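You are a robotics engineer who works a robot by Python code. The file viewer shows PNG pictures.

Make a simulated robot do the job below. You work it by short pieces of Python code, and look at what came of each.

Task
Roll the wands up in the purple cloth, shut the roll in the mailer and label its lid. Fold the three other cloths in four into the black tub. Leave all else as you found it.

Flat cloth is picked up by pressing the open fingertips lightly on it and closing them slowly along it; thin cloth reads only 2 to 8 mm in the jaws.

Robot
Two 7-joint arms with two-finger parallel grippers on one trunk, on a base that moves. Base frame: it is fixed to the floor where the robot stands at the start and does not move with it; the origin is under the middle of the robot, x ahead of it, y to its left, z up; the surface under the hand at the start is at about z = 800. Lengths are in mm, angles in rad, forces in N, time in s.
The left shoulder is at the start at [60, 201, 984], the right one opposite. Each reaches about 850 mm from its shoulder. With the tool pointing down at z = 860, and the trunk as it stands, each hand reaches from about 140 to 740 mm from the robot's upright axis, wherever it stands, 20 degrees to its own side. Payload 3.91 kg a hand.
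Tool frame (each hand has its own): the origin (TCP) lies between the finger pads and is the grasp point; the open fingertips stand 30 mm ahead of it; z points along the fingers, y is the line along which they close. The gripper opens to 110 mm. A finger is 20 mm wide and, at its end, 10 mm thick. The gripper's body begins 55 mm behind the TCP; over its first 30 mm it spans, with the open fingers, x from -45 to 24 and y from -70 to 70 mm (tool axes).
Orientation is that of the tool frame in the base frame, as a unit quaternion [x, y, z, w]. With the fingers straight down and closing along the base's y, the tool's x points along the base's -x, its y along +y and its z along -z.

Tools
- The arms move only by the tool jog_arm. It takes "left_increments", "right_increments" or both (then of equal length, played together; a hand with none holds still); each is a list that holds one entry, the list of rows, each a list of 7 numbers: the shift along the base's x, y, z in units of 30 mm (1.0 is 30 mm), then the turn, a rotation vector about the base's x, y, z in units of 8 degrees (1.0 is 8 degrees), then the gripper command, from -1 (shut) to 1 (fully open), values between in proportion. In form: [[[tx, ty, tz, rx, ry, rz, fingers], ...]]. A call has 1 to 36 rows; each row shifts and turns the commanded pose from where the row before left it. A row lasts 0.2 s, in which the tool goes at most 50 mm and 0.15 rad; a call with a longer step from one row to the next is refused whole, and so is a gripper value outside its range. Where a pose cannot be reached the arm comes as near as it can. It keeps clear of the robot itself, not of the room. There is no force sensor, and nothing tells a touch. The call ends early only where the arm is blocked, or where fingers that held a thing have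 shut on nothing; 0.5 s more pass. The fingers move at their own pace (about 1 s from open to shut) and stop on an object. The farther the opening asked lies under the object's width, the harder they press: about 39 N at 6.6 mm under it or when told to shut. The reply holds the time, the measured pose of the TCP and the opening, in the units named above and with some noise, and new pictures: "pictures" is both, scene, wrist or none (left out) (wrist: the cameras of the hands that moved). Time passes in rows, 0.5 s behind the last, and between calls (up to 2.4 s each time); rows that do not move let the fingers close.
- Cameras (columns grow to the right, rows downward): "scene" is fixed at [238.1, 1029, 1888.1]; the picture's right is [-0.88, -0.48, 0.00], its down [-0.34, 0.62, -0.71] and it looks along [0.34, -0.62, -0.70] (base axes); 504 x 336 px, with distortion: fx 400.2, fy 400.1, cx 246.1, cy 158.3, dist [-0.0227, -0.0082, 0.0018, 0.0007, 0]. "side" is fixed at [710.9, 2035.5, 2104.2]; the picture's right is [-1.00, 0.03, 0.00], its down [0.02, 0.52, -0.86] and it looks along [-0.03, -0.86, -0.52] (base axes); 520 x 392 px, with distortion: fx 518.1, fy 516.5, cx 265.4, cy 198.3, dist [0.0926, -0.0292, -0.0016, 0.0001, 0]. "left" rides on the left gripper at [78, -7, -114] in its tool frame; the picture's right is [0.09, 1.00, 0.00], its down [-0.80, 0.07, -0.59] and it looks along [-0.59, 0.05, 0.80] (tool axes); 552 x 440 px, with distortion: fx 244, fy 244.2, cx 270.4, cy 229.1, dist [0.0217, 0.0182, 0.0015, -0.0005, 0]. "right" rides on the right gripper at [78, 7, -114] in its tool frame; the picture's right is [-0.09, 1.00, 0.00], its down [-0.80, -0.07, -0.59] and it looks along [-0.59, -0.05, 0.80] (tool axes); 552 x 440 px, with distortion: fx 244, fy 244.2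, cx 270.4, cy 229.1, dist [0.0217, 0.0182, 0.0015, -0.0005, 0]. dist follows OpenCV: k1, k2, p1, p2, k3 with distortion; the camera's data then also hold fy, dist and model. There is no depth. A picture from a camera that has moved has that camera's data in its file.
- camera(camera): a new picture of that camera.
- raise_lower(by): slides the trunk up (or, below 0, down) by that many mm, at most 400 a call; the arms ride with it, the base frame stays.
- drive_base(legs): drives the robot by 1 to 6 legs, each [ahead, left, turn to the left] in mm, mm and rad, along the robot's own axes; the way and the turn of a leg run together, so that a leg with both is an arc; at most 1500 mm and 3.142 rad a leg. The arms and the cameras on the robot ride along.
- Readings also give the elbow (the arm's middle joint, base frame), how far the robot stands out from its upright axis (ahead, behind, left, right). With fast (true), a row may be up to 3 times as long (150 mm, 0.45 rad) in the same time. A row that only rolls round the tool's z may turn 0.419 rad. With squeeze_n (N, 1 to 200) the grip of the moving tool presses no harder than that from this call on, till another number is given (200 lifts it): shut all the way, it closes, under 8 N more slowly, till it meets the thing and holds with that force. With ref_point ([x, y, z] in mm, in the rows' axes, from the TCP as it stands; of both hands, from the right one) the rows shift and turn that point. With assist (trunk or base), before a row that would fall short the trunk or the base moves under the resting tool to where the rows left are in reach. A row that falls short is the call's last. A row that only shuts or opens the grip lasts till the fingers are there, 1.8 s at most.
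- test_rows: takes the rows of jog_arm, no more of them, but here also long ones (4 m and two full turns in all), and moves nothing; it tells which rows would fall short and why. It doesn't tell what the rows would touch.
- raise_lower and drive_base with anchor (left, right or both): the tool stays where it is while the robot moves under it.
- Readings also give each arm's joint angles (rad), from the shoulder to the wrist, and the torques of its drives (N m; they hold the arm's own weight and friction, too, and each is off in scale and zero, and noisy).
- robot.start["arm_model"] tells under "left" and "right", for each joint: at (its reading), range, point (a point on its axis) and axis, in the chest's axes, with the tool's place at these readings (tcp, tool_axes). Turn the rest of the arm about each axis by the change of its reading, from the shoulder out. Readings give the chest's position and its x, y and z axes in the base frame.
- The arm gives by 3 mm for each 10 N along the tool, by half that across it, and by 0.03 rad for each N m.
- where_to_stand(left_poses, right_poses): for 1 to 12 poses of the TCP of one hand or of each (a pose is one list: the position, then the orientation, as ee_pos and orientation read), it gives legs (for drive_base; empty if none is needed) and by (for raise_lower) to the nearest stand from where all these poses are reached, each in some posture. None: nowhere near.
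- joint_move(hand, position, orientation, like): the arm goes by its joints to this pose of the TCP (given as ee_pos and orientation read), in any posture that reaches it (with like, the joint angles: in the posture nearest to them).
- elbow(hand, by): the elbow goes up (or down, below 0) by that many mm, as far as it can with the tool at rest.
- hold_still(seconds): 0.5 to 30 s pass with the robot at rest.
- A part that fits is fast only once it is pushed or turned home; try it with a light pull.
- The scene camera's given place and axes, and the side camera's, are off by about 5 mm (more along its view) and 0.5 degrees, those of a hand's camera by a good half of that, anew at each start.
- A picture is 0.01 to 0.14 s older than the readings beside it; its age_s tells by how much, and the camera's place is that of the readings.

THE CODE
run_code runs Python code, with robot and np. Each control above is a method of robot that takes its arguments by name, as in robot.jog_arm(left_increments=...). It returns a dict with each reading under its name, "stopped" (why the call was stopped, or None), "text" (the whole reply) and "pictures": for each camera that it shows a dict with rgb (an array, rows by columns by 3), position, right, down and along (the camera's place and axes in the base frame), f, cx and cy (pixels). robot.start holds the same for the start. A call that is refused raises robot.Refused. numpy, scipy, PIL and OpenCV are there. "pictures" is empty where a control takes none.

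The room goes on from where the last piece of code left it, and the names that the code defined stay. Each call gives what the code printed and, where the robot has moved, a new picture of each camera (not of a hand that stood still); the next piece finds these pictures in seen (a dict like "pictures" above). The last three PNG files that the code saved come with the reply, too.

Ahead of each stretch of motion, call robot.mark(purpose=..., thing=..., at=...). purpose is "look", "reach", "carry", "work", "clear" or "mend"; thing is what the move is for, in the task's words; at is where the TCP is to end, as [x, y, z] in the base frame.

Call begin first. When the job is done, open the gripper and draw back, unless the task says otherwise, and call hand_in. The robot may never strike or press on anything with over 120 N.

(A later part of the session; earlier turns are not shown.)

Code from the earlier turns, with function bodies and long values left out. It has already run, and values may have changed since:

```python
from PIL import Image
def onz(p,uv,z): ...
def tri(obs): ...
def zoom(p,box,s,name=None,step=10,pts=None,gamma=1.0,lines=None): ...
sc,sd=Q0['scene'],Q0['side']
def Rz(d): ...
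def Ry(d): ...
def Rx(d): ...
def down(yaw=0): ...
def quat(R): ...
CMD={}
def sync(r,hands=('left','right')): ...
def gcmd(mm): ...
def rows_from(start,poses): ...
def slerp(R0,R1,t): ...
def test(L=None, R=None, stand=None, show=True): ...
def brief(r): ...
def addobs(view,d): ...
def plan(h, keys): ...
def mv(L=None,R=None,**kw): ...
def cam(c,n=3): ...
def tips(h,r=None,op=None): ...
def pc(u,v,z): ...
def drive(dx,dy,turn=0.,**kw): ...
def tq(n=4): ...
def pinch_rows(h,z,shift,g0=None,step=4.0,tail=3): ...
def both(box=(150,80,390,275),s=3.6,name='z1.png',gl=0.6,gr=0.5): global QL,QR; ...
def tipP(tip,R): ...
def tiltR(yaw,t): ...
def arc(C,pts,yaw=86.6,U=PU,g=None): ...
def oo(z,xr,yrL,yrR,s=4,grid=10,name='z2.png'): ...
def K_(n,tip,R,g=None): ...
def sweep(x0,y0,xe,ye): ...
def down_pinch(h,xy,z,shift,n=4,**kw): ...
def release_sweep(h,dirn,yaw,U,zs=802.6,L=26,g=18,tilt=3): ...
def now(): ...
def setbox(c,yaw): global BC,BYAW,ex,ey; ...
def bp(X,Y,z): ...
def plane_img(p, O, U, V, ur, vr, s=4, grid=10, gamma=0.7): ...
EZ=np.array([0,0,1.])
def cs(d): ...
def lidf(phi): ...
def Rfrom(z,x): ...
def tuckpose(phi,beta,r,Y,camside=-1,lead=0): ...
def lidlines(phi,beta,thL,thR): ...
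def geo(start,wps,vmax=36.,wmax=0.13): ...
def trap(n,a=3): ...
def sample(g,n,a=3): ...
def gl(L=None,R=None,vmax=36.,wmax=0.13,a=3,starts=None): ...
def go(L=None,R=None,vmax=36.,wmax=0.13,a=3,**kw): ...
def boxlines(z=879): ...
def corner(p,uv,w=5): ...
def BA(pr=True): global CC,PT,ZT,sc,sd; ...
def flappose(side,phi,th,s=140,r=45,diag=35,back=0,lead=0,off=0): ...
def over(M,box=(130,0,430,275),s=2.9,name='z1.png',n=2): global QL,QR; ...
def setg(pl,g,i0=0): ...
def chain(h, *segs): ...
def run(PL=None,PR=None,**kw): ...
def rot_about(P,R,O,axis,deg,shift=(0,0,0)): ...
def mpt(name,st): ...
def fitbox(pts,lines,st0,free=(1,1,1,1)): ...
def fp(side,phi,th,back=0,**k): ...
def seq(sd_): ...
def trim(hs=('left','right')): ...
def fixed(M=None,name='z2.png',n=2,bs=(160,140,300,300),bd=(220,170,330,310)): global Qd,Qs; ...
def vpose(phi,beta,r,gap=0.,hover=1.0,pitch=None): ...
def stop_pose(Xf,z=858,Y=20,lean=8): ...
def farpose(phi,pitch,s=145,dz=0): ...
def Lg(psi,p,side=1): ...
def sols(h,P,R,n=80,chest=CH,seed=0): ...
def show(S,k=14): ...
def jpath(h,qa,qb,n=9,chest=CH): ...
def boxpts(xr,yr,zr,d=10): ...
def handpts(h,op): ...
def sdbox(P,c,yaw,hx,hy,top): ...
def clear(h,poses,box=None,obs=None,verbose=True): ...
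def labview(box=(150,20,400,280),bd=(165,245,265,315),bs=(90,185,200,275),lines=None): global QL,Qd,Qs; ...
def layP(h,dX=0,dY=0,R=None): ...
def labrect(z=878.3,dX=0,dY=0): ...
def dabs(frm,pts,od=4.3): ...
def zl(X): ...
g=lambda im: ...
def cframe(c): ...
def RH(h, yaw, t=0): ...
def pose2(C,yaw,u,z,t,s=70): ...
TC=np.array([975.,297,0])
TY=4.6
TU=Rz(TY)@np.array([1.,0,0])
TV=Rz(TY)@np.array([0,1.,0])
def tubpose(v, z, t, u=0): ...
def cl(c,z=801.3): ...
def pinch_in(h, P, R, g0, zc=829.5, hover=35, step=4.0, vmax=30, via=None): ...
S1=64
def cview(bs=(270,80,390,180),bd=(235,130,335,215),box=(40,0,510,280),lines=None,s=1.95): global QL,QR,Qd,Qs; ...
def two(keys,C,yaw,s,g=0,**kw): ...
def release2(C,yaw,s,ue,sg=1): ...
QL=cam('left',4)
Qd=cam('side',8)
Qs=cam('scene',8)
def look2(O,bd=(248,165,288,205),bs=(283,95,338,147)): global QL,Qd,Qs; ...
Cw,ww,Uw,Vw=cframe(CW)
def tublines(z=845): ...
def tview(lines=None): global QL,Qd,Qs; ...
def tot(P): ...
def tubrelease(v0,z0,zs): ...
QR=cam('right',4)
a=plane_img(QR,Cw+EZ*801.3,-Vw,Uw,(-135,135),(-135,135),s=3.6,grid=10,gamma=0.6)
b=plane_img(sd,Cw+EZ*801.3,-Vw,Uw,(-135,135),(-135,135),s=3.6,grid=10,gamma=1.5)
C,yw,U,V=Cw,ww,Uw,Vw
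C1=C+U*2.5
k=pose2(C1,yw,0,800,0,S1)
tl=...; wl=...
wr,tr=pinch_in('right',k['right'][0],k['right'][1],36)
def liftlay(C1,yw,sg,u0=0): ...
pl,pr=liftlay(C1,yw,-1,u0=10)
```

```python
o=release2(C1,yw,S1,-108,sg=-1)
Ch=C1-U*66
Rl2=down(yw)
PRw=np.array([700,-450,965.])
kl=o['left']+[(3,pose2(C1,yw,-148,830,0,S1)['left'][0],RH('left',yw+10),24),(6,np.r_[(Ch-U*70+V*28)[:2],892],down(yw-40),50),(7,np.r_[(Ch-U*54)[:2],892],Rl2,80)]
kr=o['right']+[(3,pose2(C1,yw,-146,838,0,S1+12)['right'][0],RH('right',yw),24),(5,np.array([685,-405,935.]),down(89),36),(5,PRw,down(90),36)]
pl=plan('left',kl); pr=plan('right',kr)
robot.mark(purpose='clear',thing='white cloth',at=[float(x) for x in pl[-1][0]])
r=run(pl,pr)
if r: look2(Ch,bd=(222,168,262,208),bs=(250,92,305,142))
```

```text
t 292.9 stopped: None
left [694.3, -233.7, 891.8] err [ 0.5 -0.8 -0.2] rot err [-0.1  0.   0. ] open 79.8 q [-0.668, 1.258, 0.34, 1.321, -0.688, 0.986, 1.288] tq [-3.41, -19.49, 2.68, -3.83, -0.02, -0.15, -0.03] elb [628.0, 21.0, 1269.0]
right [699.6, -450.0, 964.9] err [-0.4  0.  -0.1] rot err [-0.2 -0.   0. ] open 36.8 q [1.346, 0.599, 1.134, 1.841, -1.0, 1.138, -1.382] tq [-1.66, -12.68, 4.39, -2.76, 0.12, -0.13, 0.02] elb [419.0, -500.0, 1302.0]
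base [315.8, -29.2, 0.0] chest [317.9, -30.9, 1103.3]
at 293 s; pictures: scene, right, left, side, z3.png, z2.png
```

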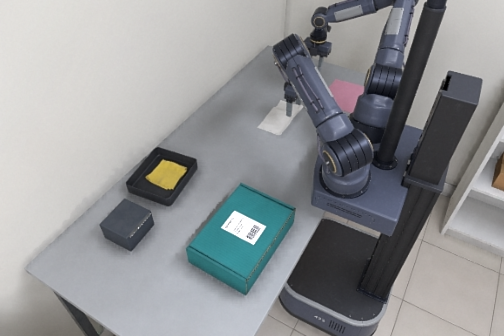

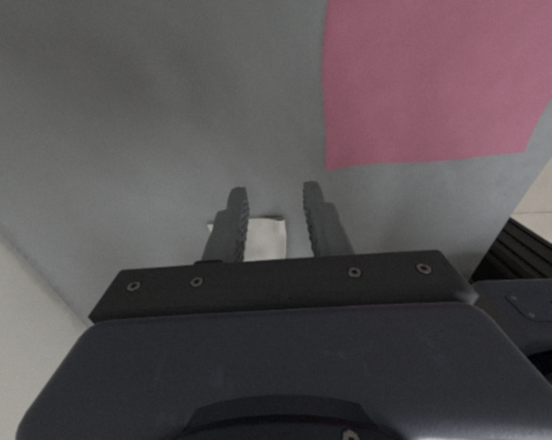

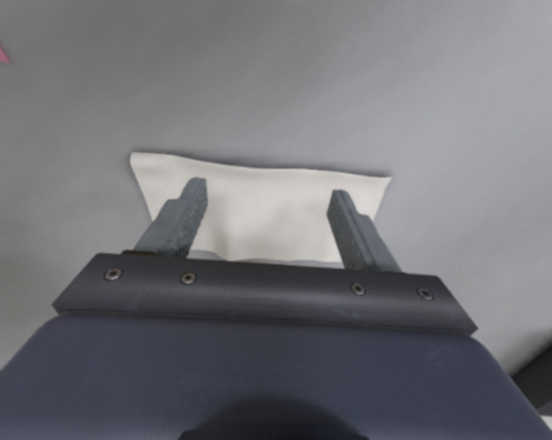

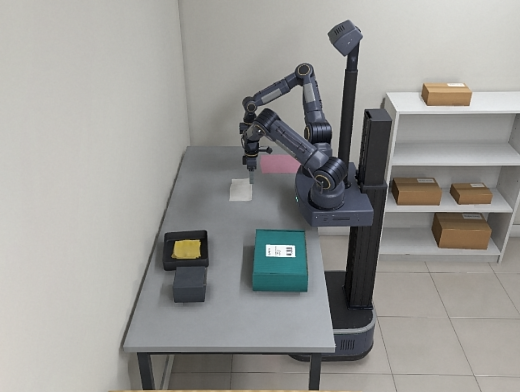

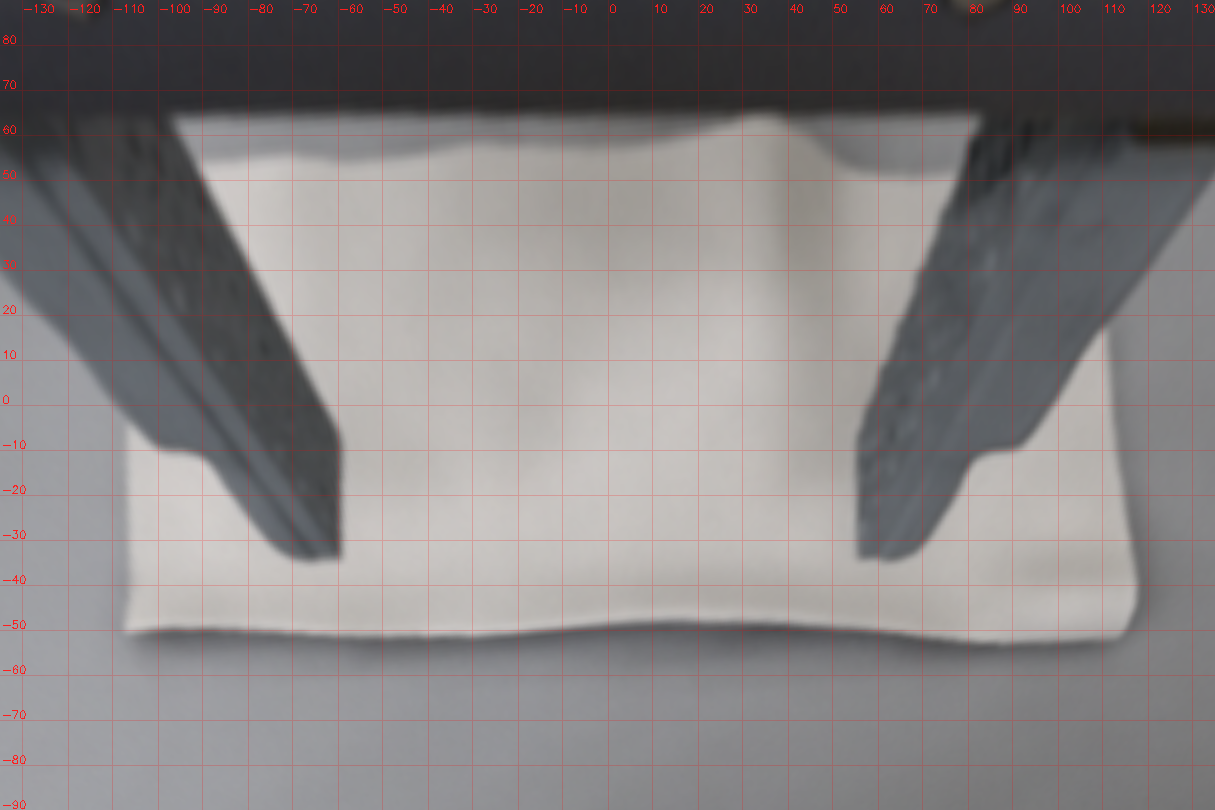

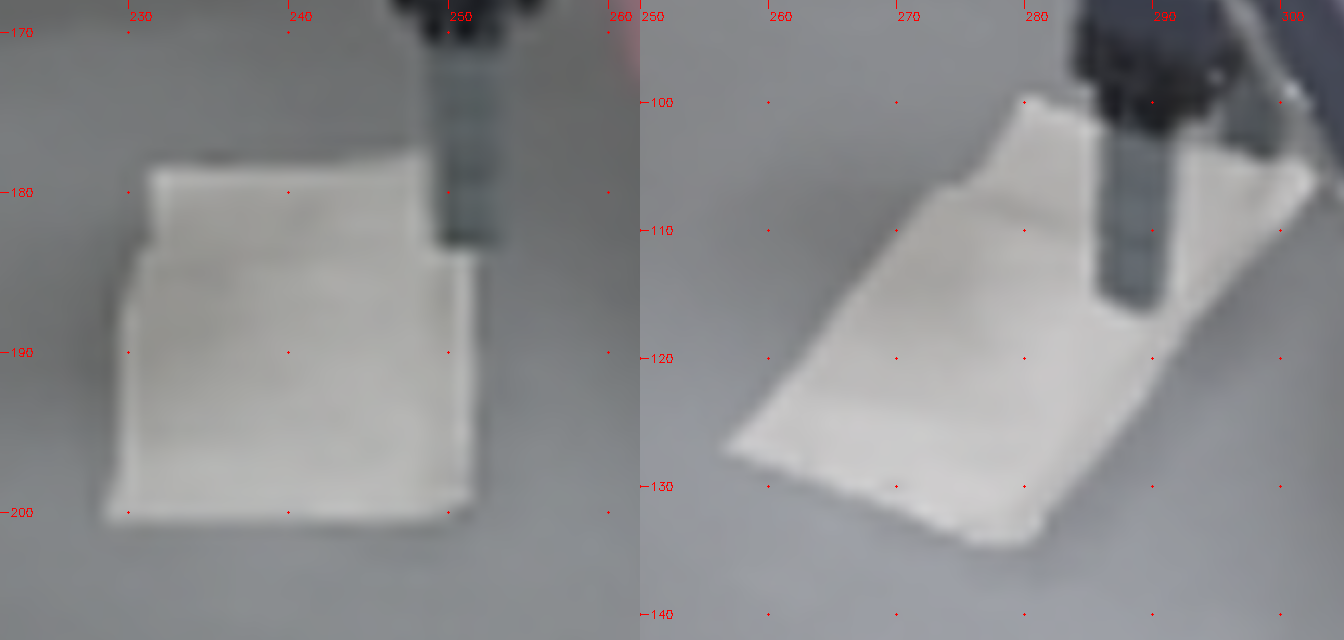

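```python
def gather(Pc,R,g0=80,g1=28):
    Pc=np.r_[Pc[:2],830.3]
    pl,_=gl(L=[(Pc+[0,0,4],R,g0)],vmax=22,a=2)
    return pl+[(Pc+[0,0,1],R,g0),(Pc,R,g0)]+[(Pc+[0,0,1e-3*(i%2)],R,g) for i,g in enumerate(list(np.arange(g0-6,g1,-6))+[g1,g1])]
pl=gather(Ch-V*2-U*51,Rl2)
robot.mark(purpose='work',thing='white cloth',at=[float(x) for x in pl[-1][0]])
r=run(pl,None)
look2(Ch,bd=(222,168,262,208),bs=(250,92,305,142)); zoom(QL,(0,0,552,280),2.6,'z1.png',step=20)
```

```text
t 312.4 stopped: None
left [697.0, -235.8, 831.8] err [ 0.3 -0.8  1.5] rot err [-0.2 -0.1  0.2] open 27.4 q [-0.668, 1.379, 0.286, 1.286, -0.714, 0.883, 1.299] tq [-3.29, -16.9, 1.85, -3.04, 0.03, -0.02, 0.02] elb [636.0, 2.0, 1235.0]
right [699.5, -450.0, 965.0] err [-0.5  0.  -0. ] rot err [-0.2 -0.   0. ] open 36.8 q [1.346, 0.599, 1.133, 1.841, -1.0, 1.138, -1.382] tq [-1.87, -12.93, 4.24, -2.75, 0.09, -0.13, 0.02] elb [419.0, -500.0, 1302.0]
base [315.8, -29.2, 0.0] chest [317.7, -30.9, 1103.4]
at 312 s; pictures: scene, left, side, z3.png, z2.png, z1.png
```

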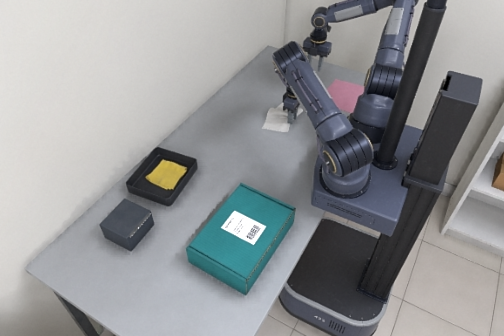

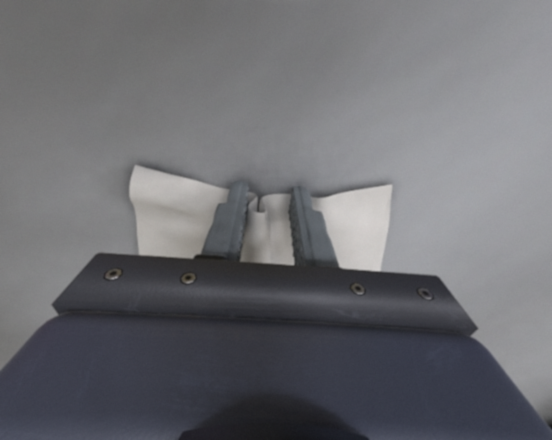

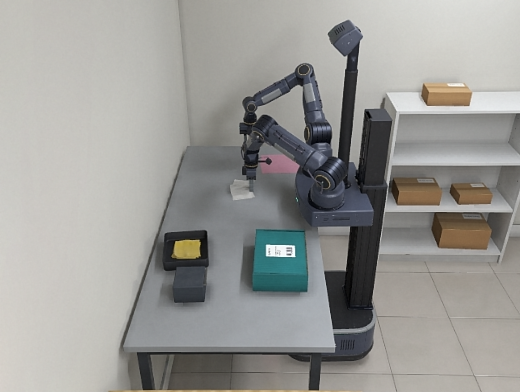

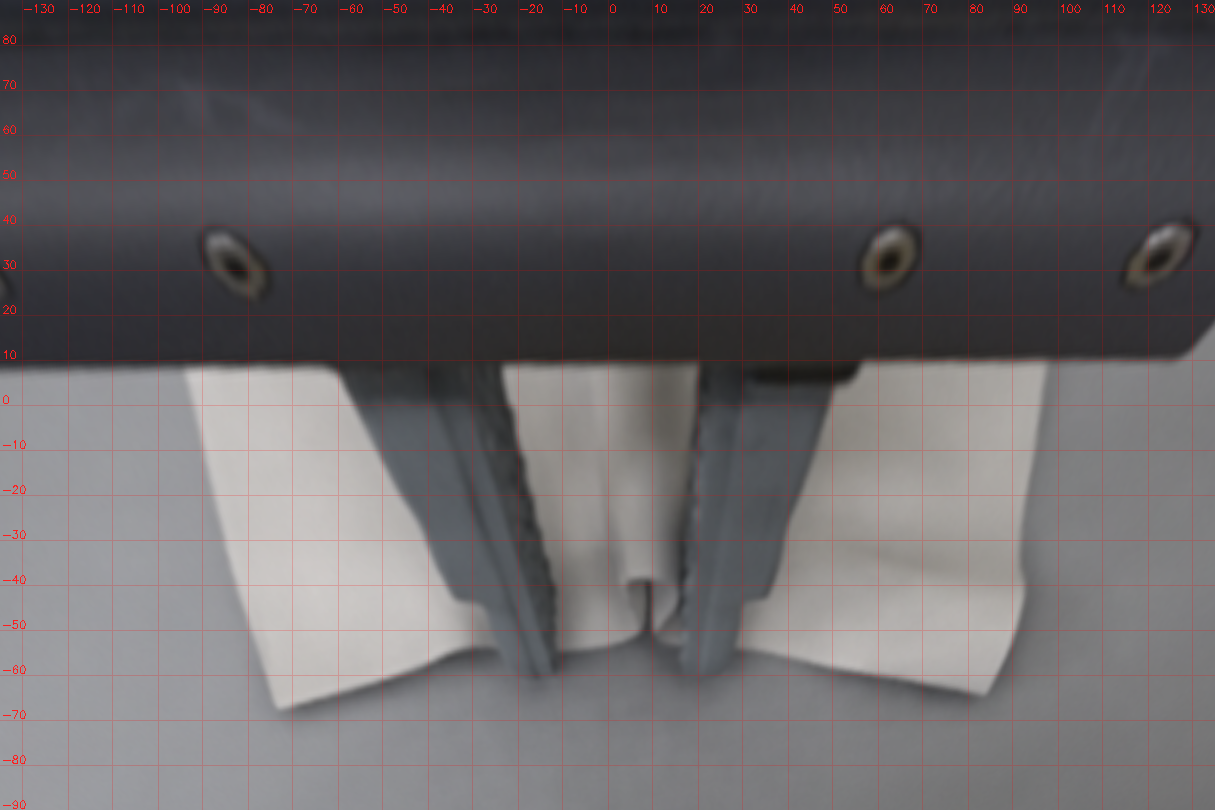

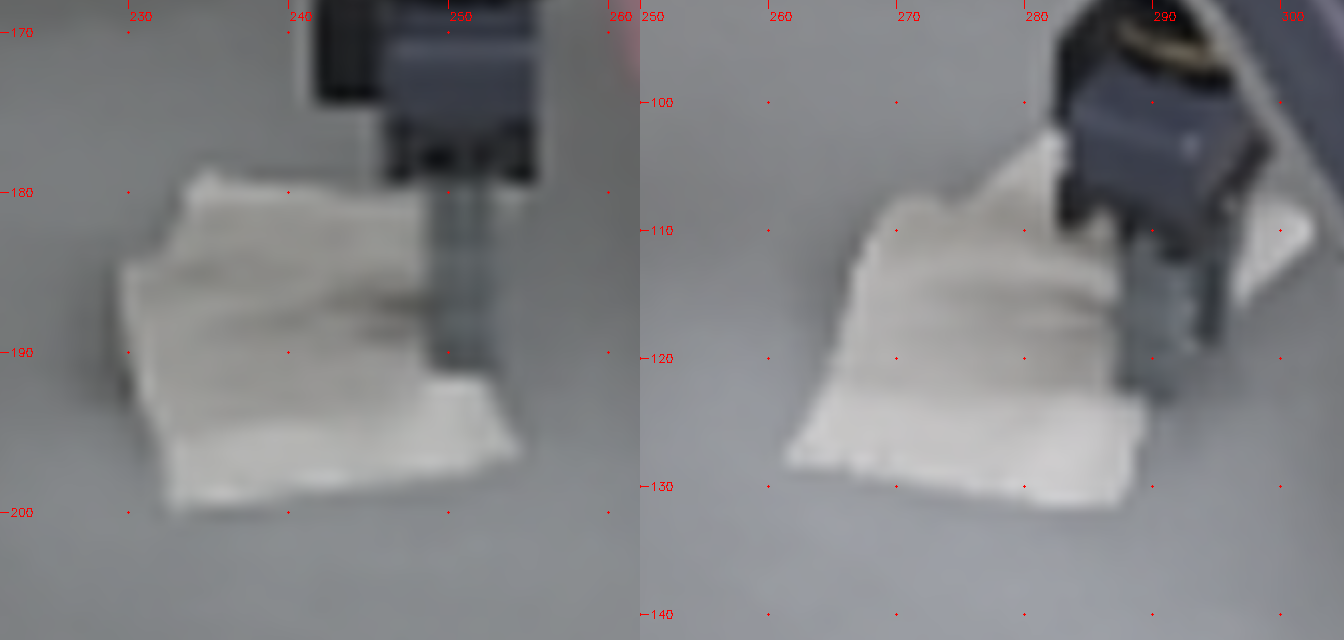

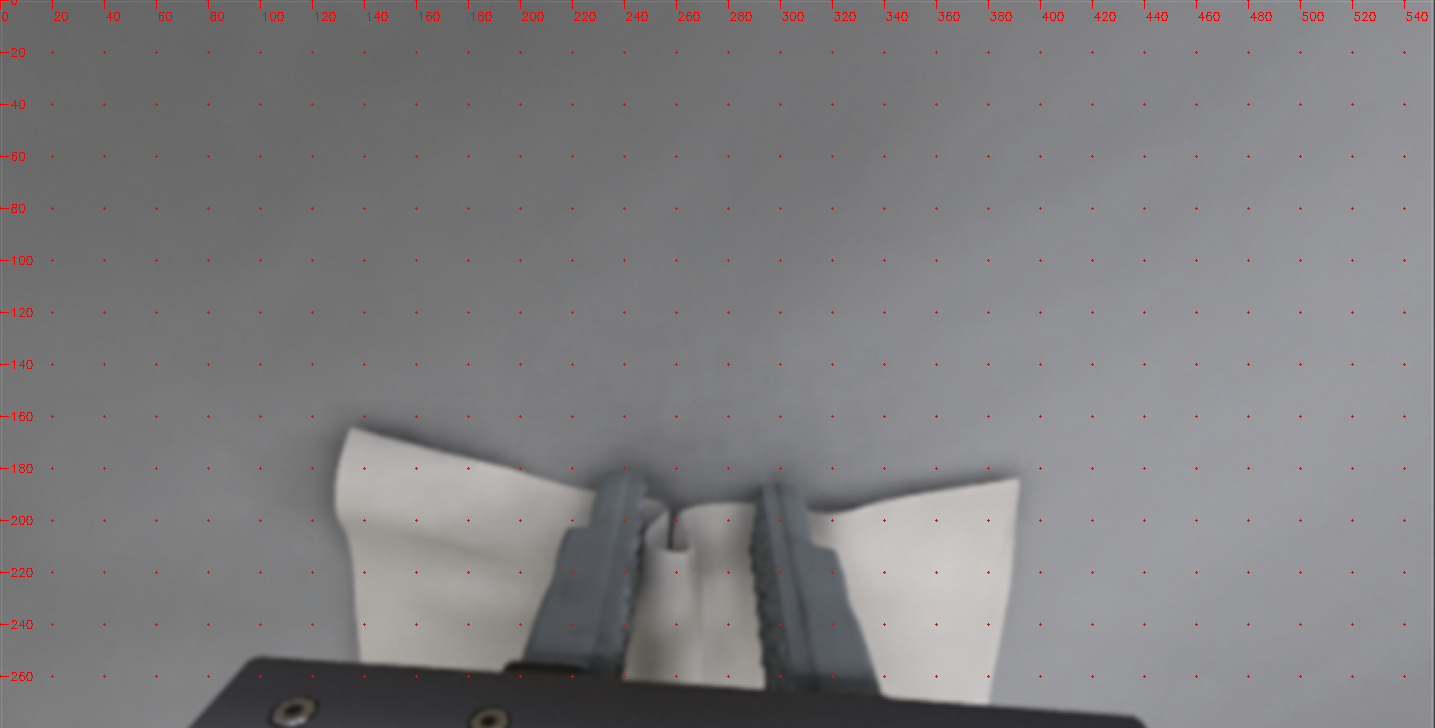

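```python
P0=CMD['left'][0].copy()
Pm=np.r_[(Ch-V*3-U*1)[:2],833.0]
pl=[(P0+[0,0,0.06*(i%2)],Rl2,g) for i,g in enumerate([28,22,17,12,12,12])]
old=CMD['left']; CMD['left']=list(pl[-1]); pl+=plan('left',[(1,P0+[0,0,5],None,12),(2,P0+[0,0,9],None,44),(3,Pm-U*12+[0,0,12],None,46),(2,Pm+[0,0,7],None,46)]); CMD['left']=old
robot.mark(purpose='work',thing='white cloth',at=[float(x) for x in pl[-1][0]])
r=run(pl,None)
look2(Ch,bd=(222,168,262,208),bs=(250,92,305,142)); zoom(QL,(0,0,552,280),2.6,'z1.png',step=20)
```

```text
t 316.1 stopped: None
left [746.9, -238.2, 840.2] err [ 0.3 -0.5  0.2] rot err [0.2 0.2 0.4] open 44.8 q [-0.623, 1.428, 0.295, 1.098, -0.681, 0.998, 1.159] tq [-3.82, -20.79, 2.53, -3.89, -0.01, -0.07, 0.06] elb [648.0, 6.0, 1216.0]
right [699.5, -450.0, 965.0] err [-0.5  0.  -0. ] rot err [-0.2 -0.   0. ] open 36.8 q [1.346, 0.599, 1.134, 1.843, -0.998, 1.138, -1.382] tq [-1.79, -12.92, 4.15, -2.65, 0.11, -0.14, 0.02] elb [419.0, -500.0, 1302.0]
base [315.8, -29.2, 0.0] chest [318.1, -31.0, 1103.4]
at 316 s; pictures: scene, left, side, z3.png, z2.png, z1.png
```

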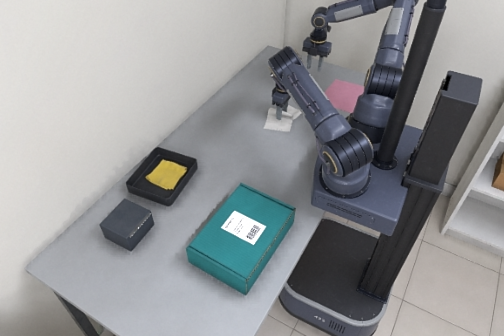

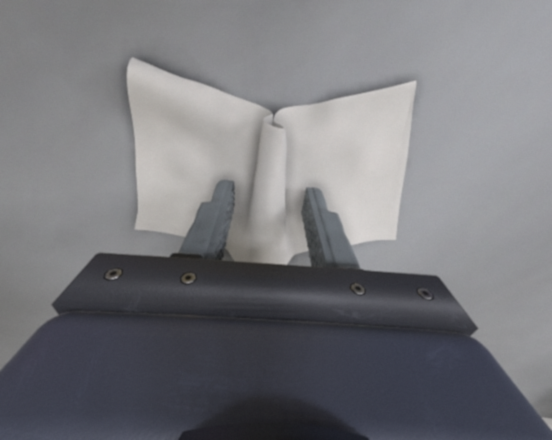

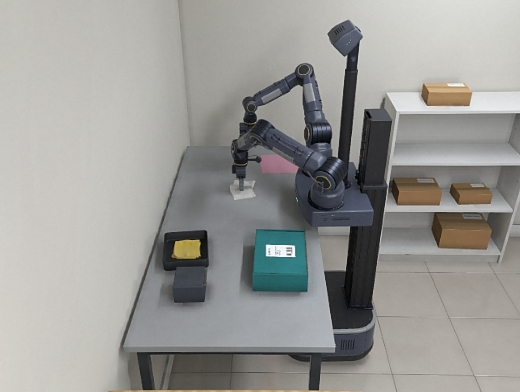

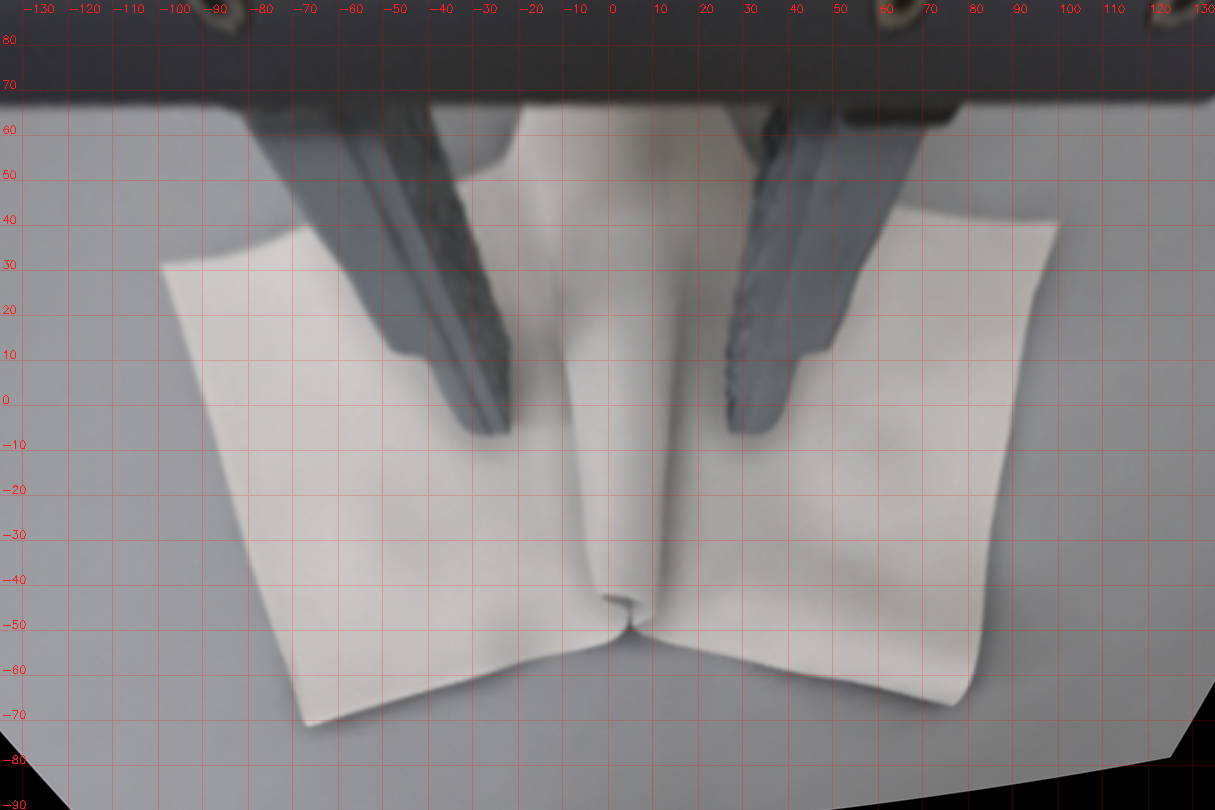

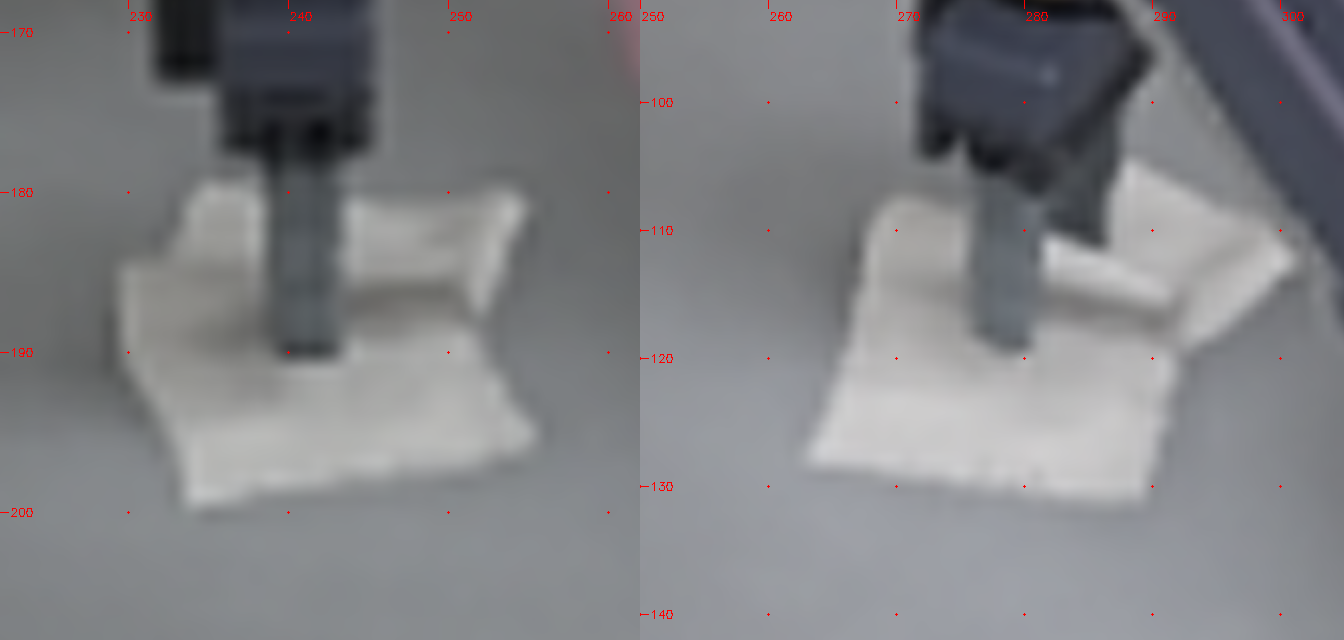

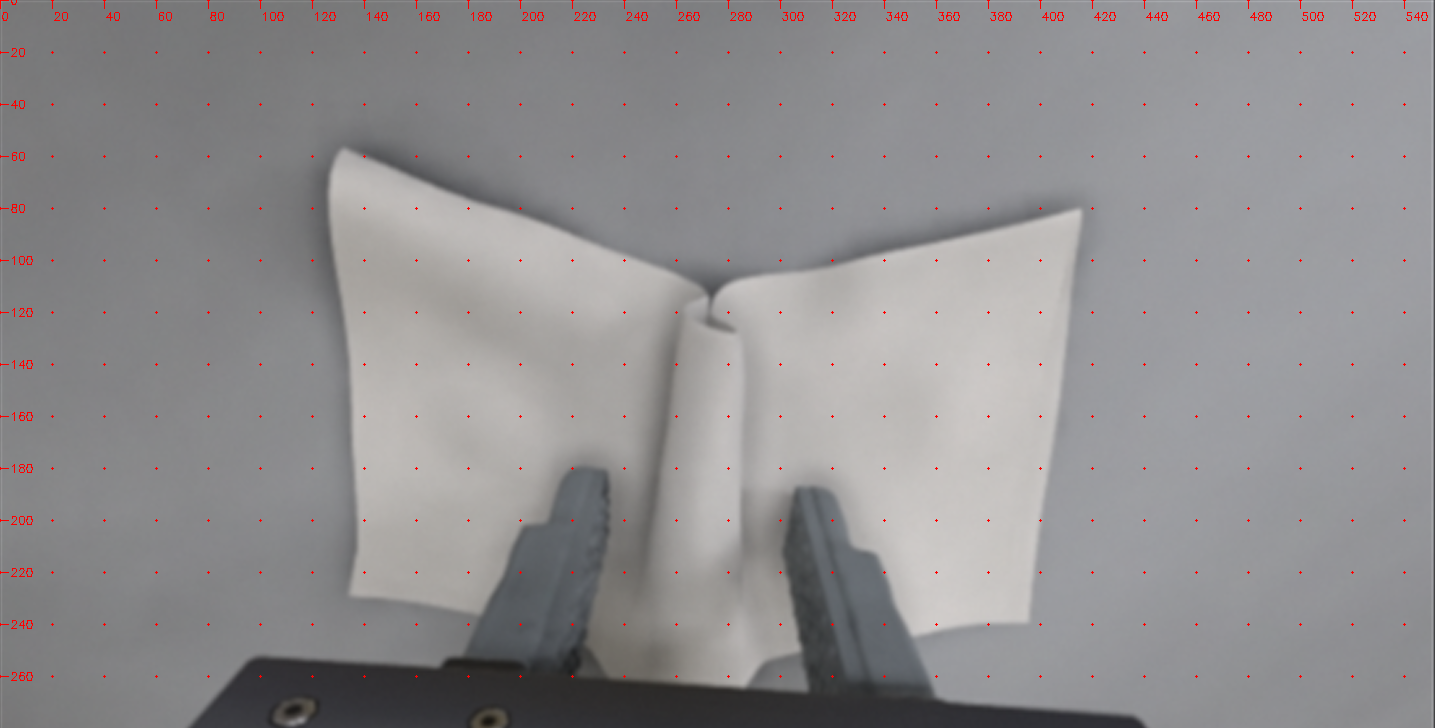

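```python
Rm=down(yw+2.5)
Pm=np.r_[(Ch-V*2.3+U*0)[:2],832.8]
def closeon(Pm,Rm,gs=(34,27,21,15,10,5,0,0,0)):
    pl=plan('left',[(2,Pm+[0,0,0.5],Rm,40)])
    return pl+[(Pm+[0,0,0.06*(i%2)],Rm,g) for i,g in enumerate(gs)]
robot.mark(purpose='reach',thing='white cloth',at=[float(x) for x in Pm])
r=run(closeon(Pm,Rm),None,squeeze_n=25)
look2(Ch,bd=(222,168,262,208),bs=(250,92,305,142))
```

```text
t 321.2 stopped: None
left [748.1, -236.8, 832.9] err [0.4 0.2 0.1] rot err [0.1 0.2 0. ] open 2.8 q [-0.609, 1.443, 0.309, 1.094, -0.707, 0.991, 1.204] tq [-3.89, -21.09, 2.59, -3.92, 0.0, -0.06, 0.02] elb [651.0, 7.0, 1210.0]
right [699.6, -450.0, 964.9] err [-0.4  0.  -0.1] rot err [-0.2 -0.   0. ] open 36.8 q [1.346, 0.599, 1.133, 1.843, -1.0, 1.136, -1.382] tq [-1.74, -12.91, 4.23, -2.95, 0.09, -0.15, 0.05] elb [419.0, -500.0, 1303.0]
base [315.8, -29.2, 0.0] chest [318.1, -31.0, 1103.9]
at 321 s; pictures: scene, left, side, z3.png, z2.png
```

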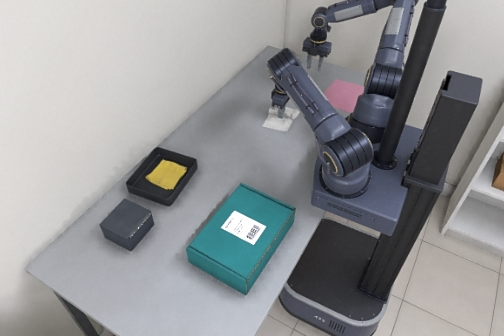

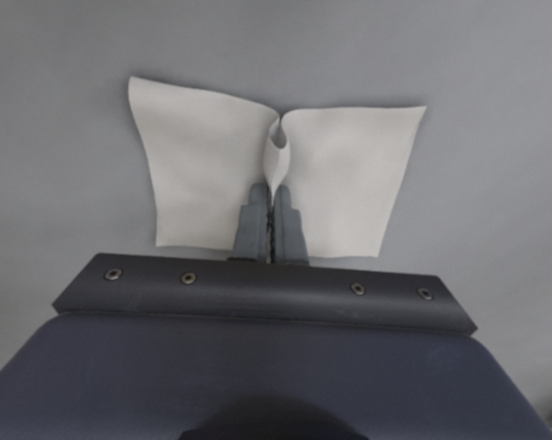

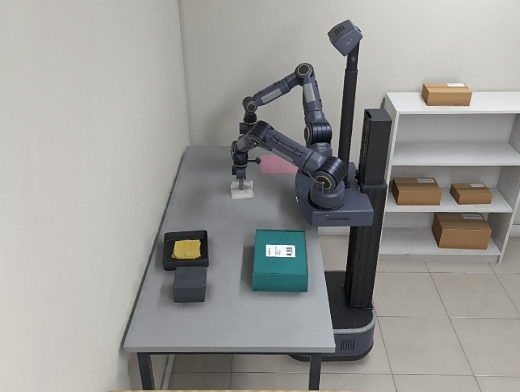

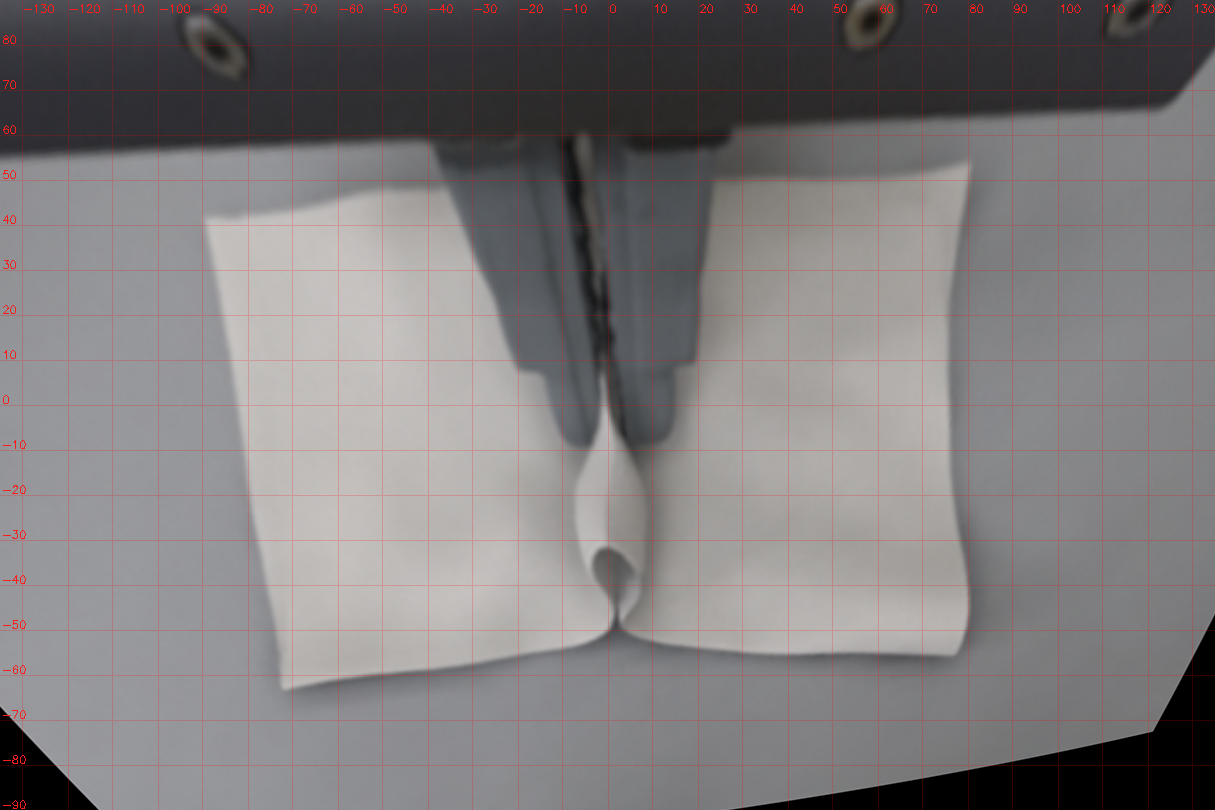

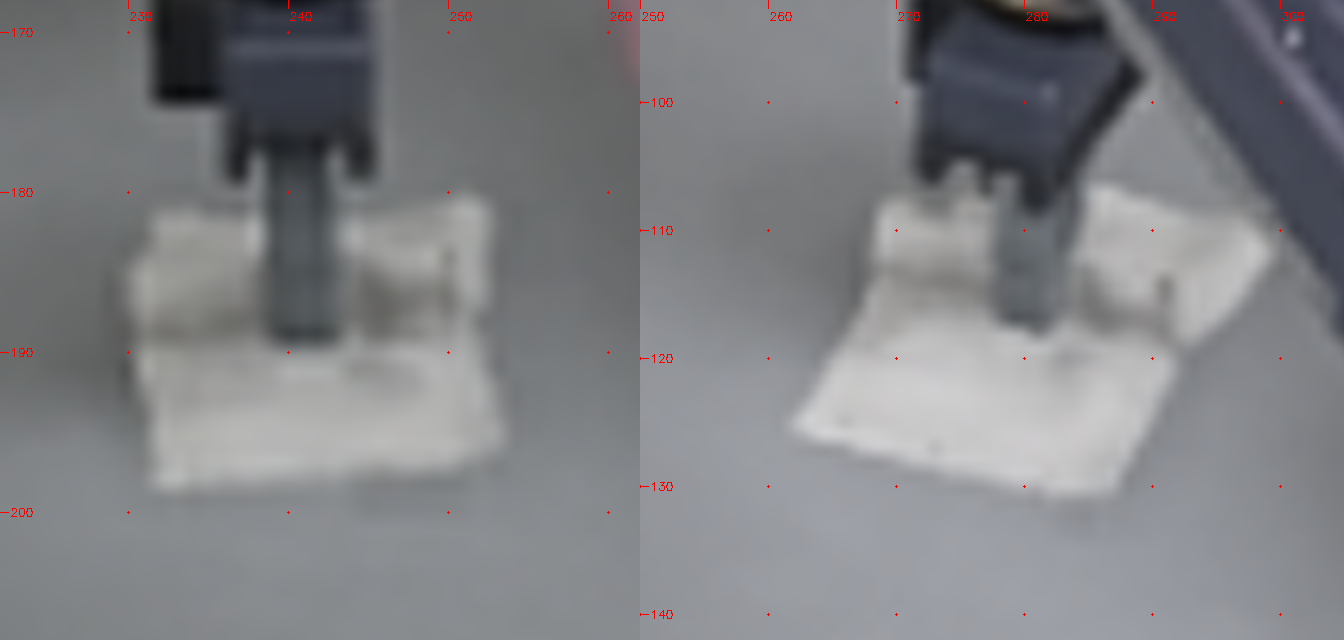

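```python
P0=CMD['left'][0].copy(); Pt,Rt=tubpose(62,942,7)
a=chain('left',dict(w=[(P0+[0,0,85],Rm,0),(P0+[12,25,135],Rm,0)],vmax=21,a=2))[:-1]
# one flowing path: slow lift, then a quicker carry
pl=plan('left',[(6,P0+[0,0,88],Rm,0),(3,P0+[18,38,138],Rm,0),(7,(P0+Pt)/2+[10,10,78],slerp(Rm,Rt,.5),0),(11,Pt,Rt,0)])
pr=[tuple(CMD['right'])]*12+gl(R=[(np.array([695,-235,965.]),down(90),36)],vmax=22)[1]
print(len(pl),len(pr))
robot.mark(purpose='carry',thing='white cloth',at=[float(x) for x in Pt])
r=run(pl,pr)
tview()
```

```text
27 25
t 327.7 stopped: None
left [970.4, 355.6, 971.7] err [ 0.1  0.4 -0.1] rot err [ 0.1 -0.  -0.1] open 2.8 q [0.276, 1.079, 0.244, 0.627, -0.693, 1.41, 0.014] tq [-5.86, -21.05, 1.37, -5.69, -0.08, 0.09, -0.03] elb [662.0, 304.0, 1226.0]
right [694.2, -234.3, 965.6] err [-0.8  0.7  0.6] rot err [-0.2  0.   0. ] open 36.8 q [0.785, 0.653, 1.08, 2.107, -1.063, 1.126, -0.648] tq [-2.71, -10.9, 3.74, -2.36, 0.1, -0.12, 0.05] elb [522.0, -459.0, 1306.0]
base [315.8, -29.2, 0.0] chest [318.7, -28.9, 1103.4]
at 328 s; pictures: scene, right, left, side, z1.png, z2.png
```

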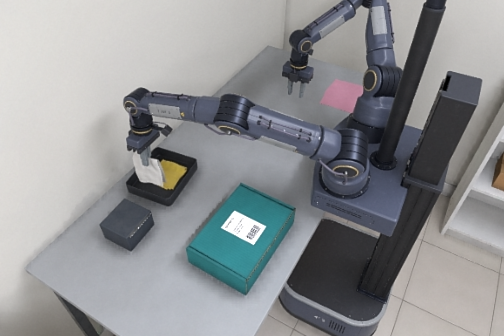

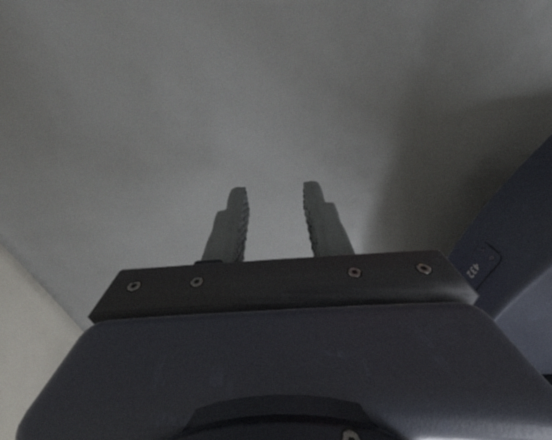

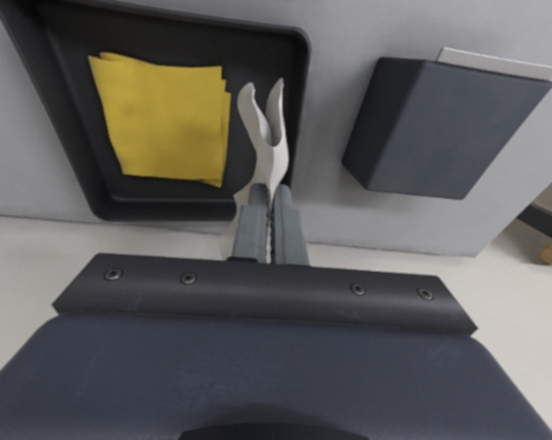

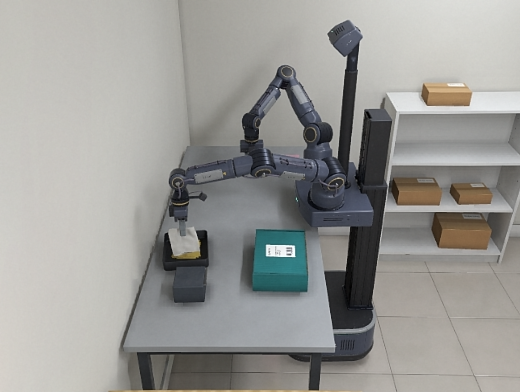

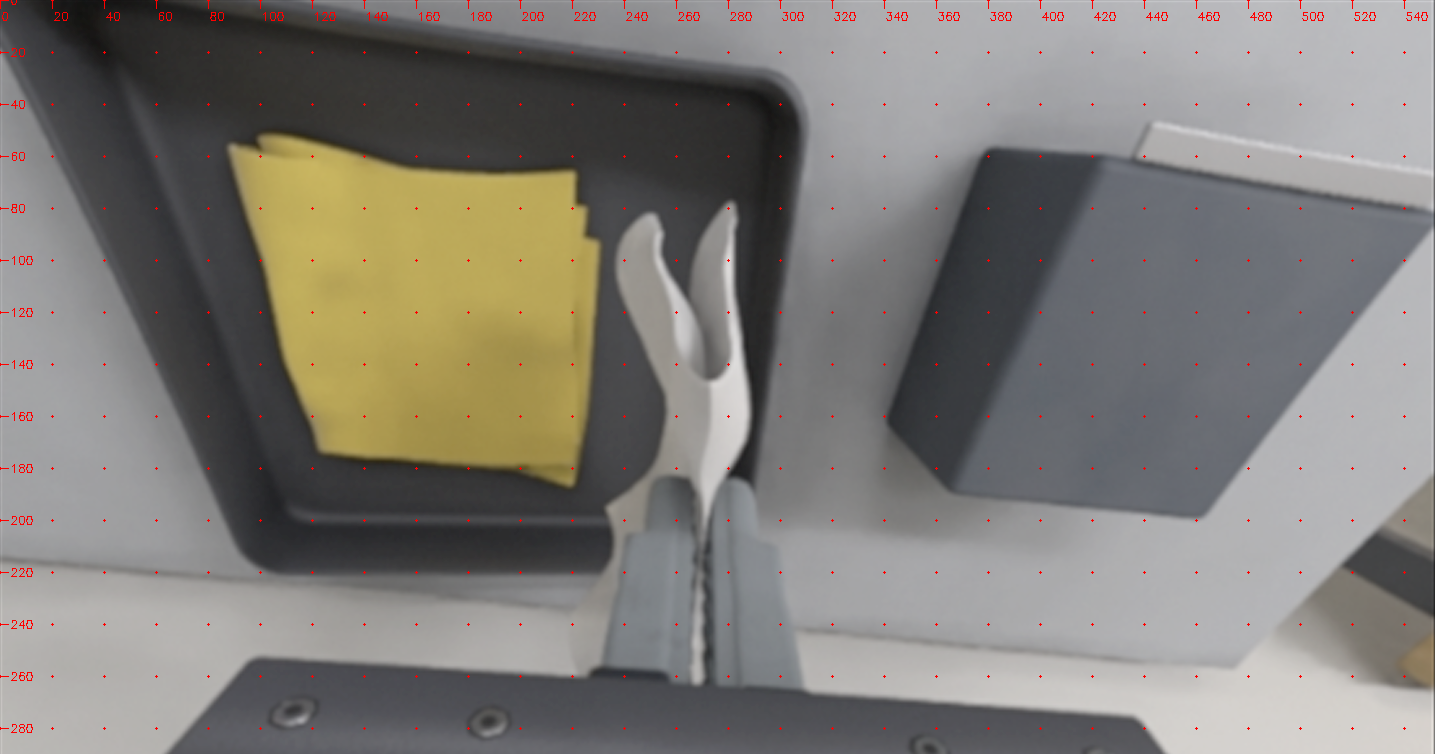

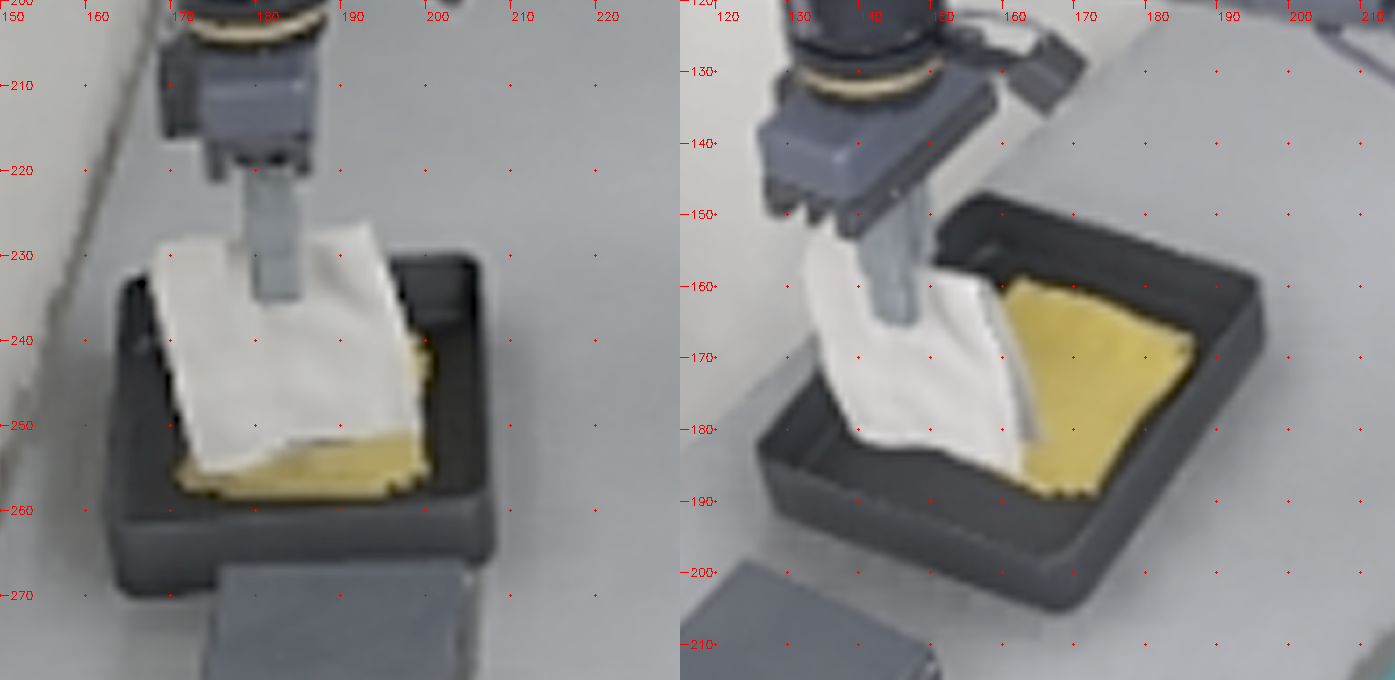

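```python
for nme,o in {'lead near':[(QL,(250.5,82)),(Qs,(166,182))],'trail near':[(QL,(282,77.5)),(Qs,(162.8,186)),(Qd,(198.3,251))],'trail far':[(Qd,(174,255.6)),(Qs,(139,181.7))],'top far':[(Qd,(168,229)),(Qs,(133,152.5))],'top near':[(Qd,(193,226.5)),(Qs,(157,159)),(QL,(272,146))]}.items():
    X,e=tri(o); print(nme,tot(X),e)
for z in(850,860,870): print(tot(onz(QL,(233.5,195),z)))
print('yellow',[tot(tri(o)[0]) for o in([(QL,(88,55.5)),(Qs,(186.5,167))],[(QL,(221,65.5)),(Qs,(173.3,189.3))],[(QL,(123,174)),(Qs,(162.5,158.8))])])
```

```text
lead near [-54.9  52.8 864.6] [0.85, 0.16]
trail near [-57.3  75.8 868. ] [3.6, 0.27, 0.61]
trail far [ 39.7  78.9 853.5] [0.48, 0.55]
top far [ 54.   55.1 966.1] [0.34, 0.39]
top near [-41.7  56.5 972.7] [0.1, 0.11, 0.85]
[ 51.   40.4 850. ]
[ 45.4  40.3 860. ]
[ 39.9  40.3 870. ]
yellow [array([-55. , -76.8, 814.9]), array([-59.5,  28.6, 803.1]), array([ 45.6, -74.7, 820.5])]
at 328 s; pictures: none, as the robot has not moved
```

```python
def tubpose2(v,z,t,roll=0,u=0):
    R=Rz(TY)@Rx(t)@down(0)@Ry(roll); return (tipP(TC+TU*u+TV*v+EZ*z,R),R)
print(tubpose2(0,900,0,-5)[1][:,2]@TU)
KL=[(63,908,12),(59,889,16),(40,885,21),(18,875,26),(-3,860,31),(-21,841,35),(-35,819.5,38)]
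pl,_=gl(L=[tubpose2(*a,roll=-5)+(0,) for a in KL],vmax=14,wmax=0.08); print(len(pl))
clear('left',pl)
robot.mark(purpose='carry',thing='white cloth',at=[float(x) for x in pl[-1][0]])
r=run(pl,None)
tview()
```

```text
0.08715574274765817
17
left {('tub', 'tip'): (8.7, 16), ('table', 'tip'): (12.7, 16), ('tub', 'finger'): (19.4, 16), ('table', 'finger'): (23.4, 16), ('wallR', 'finger'): (15.9, 16), ('wallR', 'body'): (21.2, 16)}
t 331.5 stopped: None
left [977.1, 243.6, 842.9] err [ 0.4  0.  -0.2] rot err [ 0.  -0.1  0.3] open 2.8 q [-0.056, 1.388, -0.063, 0.773, -1.042, 1.244, 0.592] tq [-6.16, -20.81, 0.48, -5.07, -0.36, 0.23, 0.06] elb [708.0, 177.0, 1168.0]
right [694.3, -234.9, 965.4] err [-0.7  0.1  0.4] rot err [-0.  0.  0.] open 36.8 q [0.787, 0.651, 1.08, 2.107, -1.061, 1.126, -0.648] tq [-2.54, -11.02, 3.89, -2.59, 0.11, -0.1, 0.03] elb [521.0, -457.9, 1306.0]
base [315.8, -29.2, 0.0] chest [318.9, -29.5, 1103.2]
at 332 s; pictures: scene, left, side, z1.png, z2.png
```

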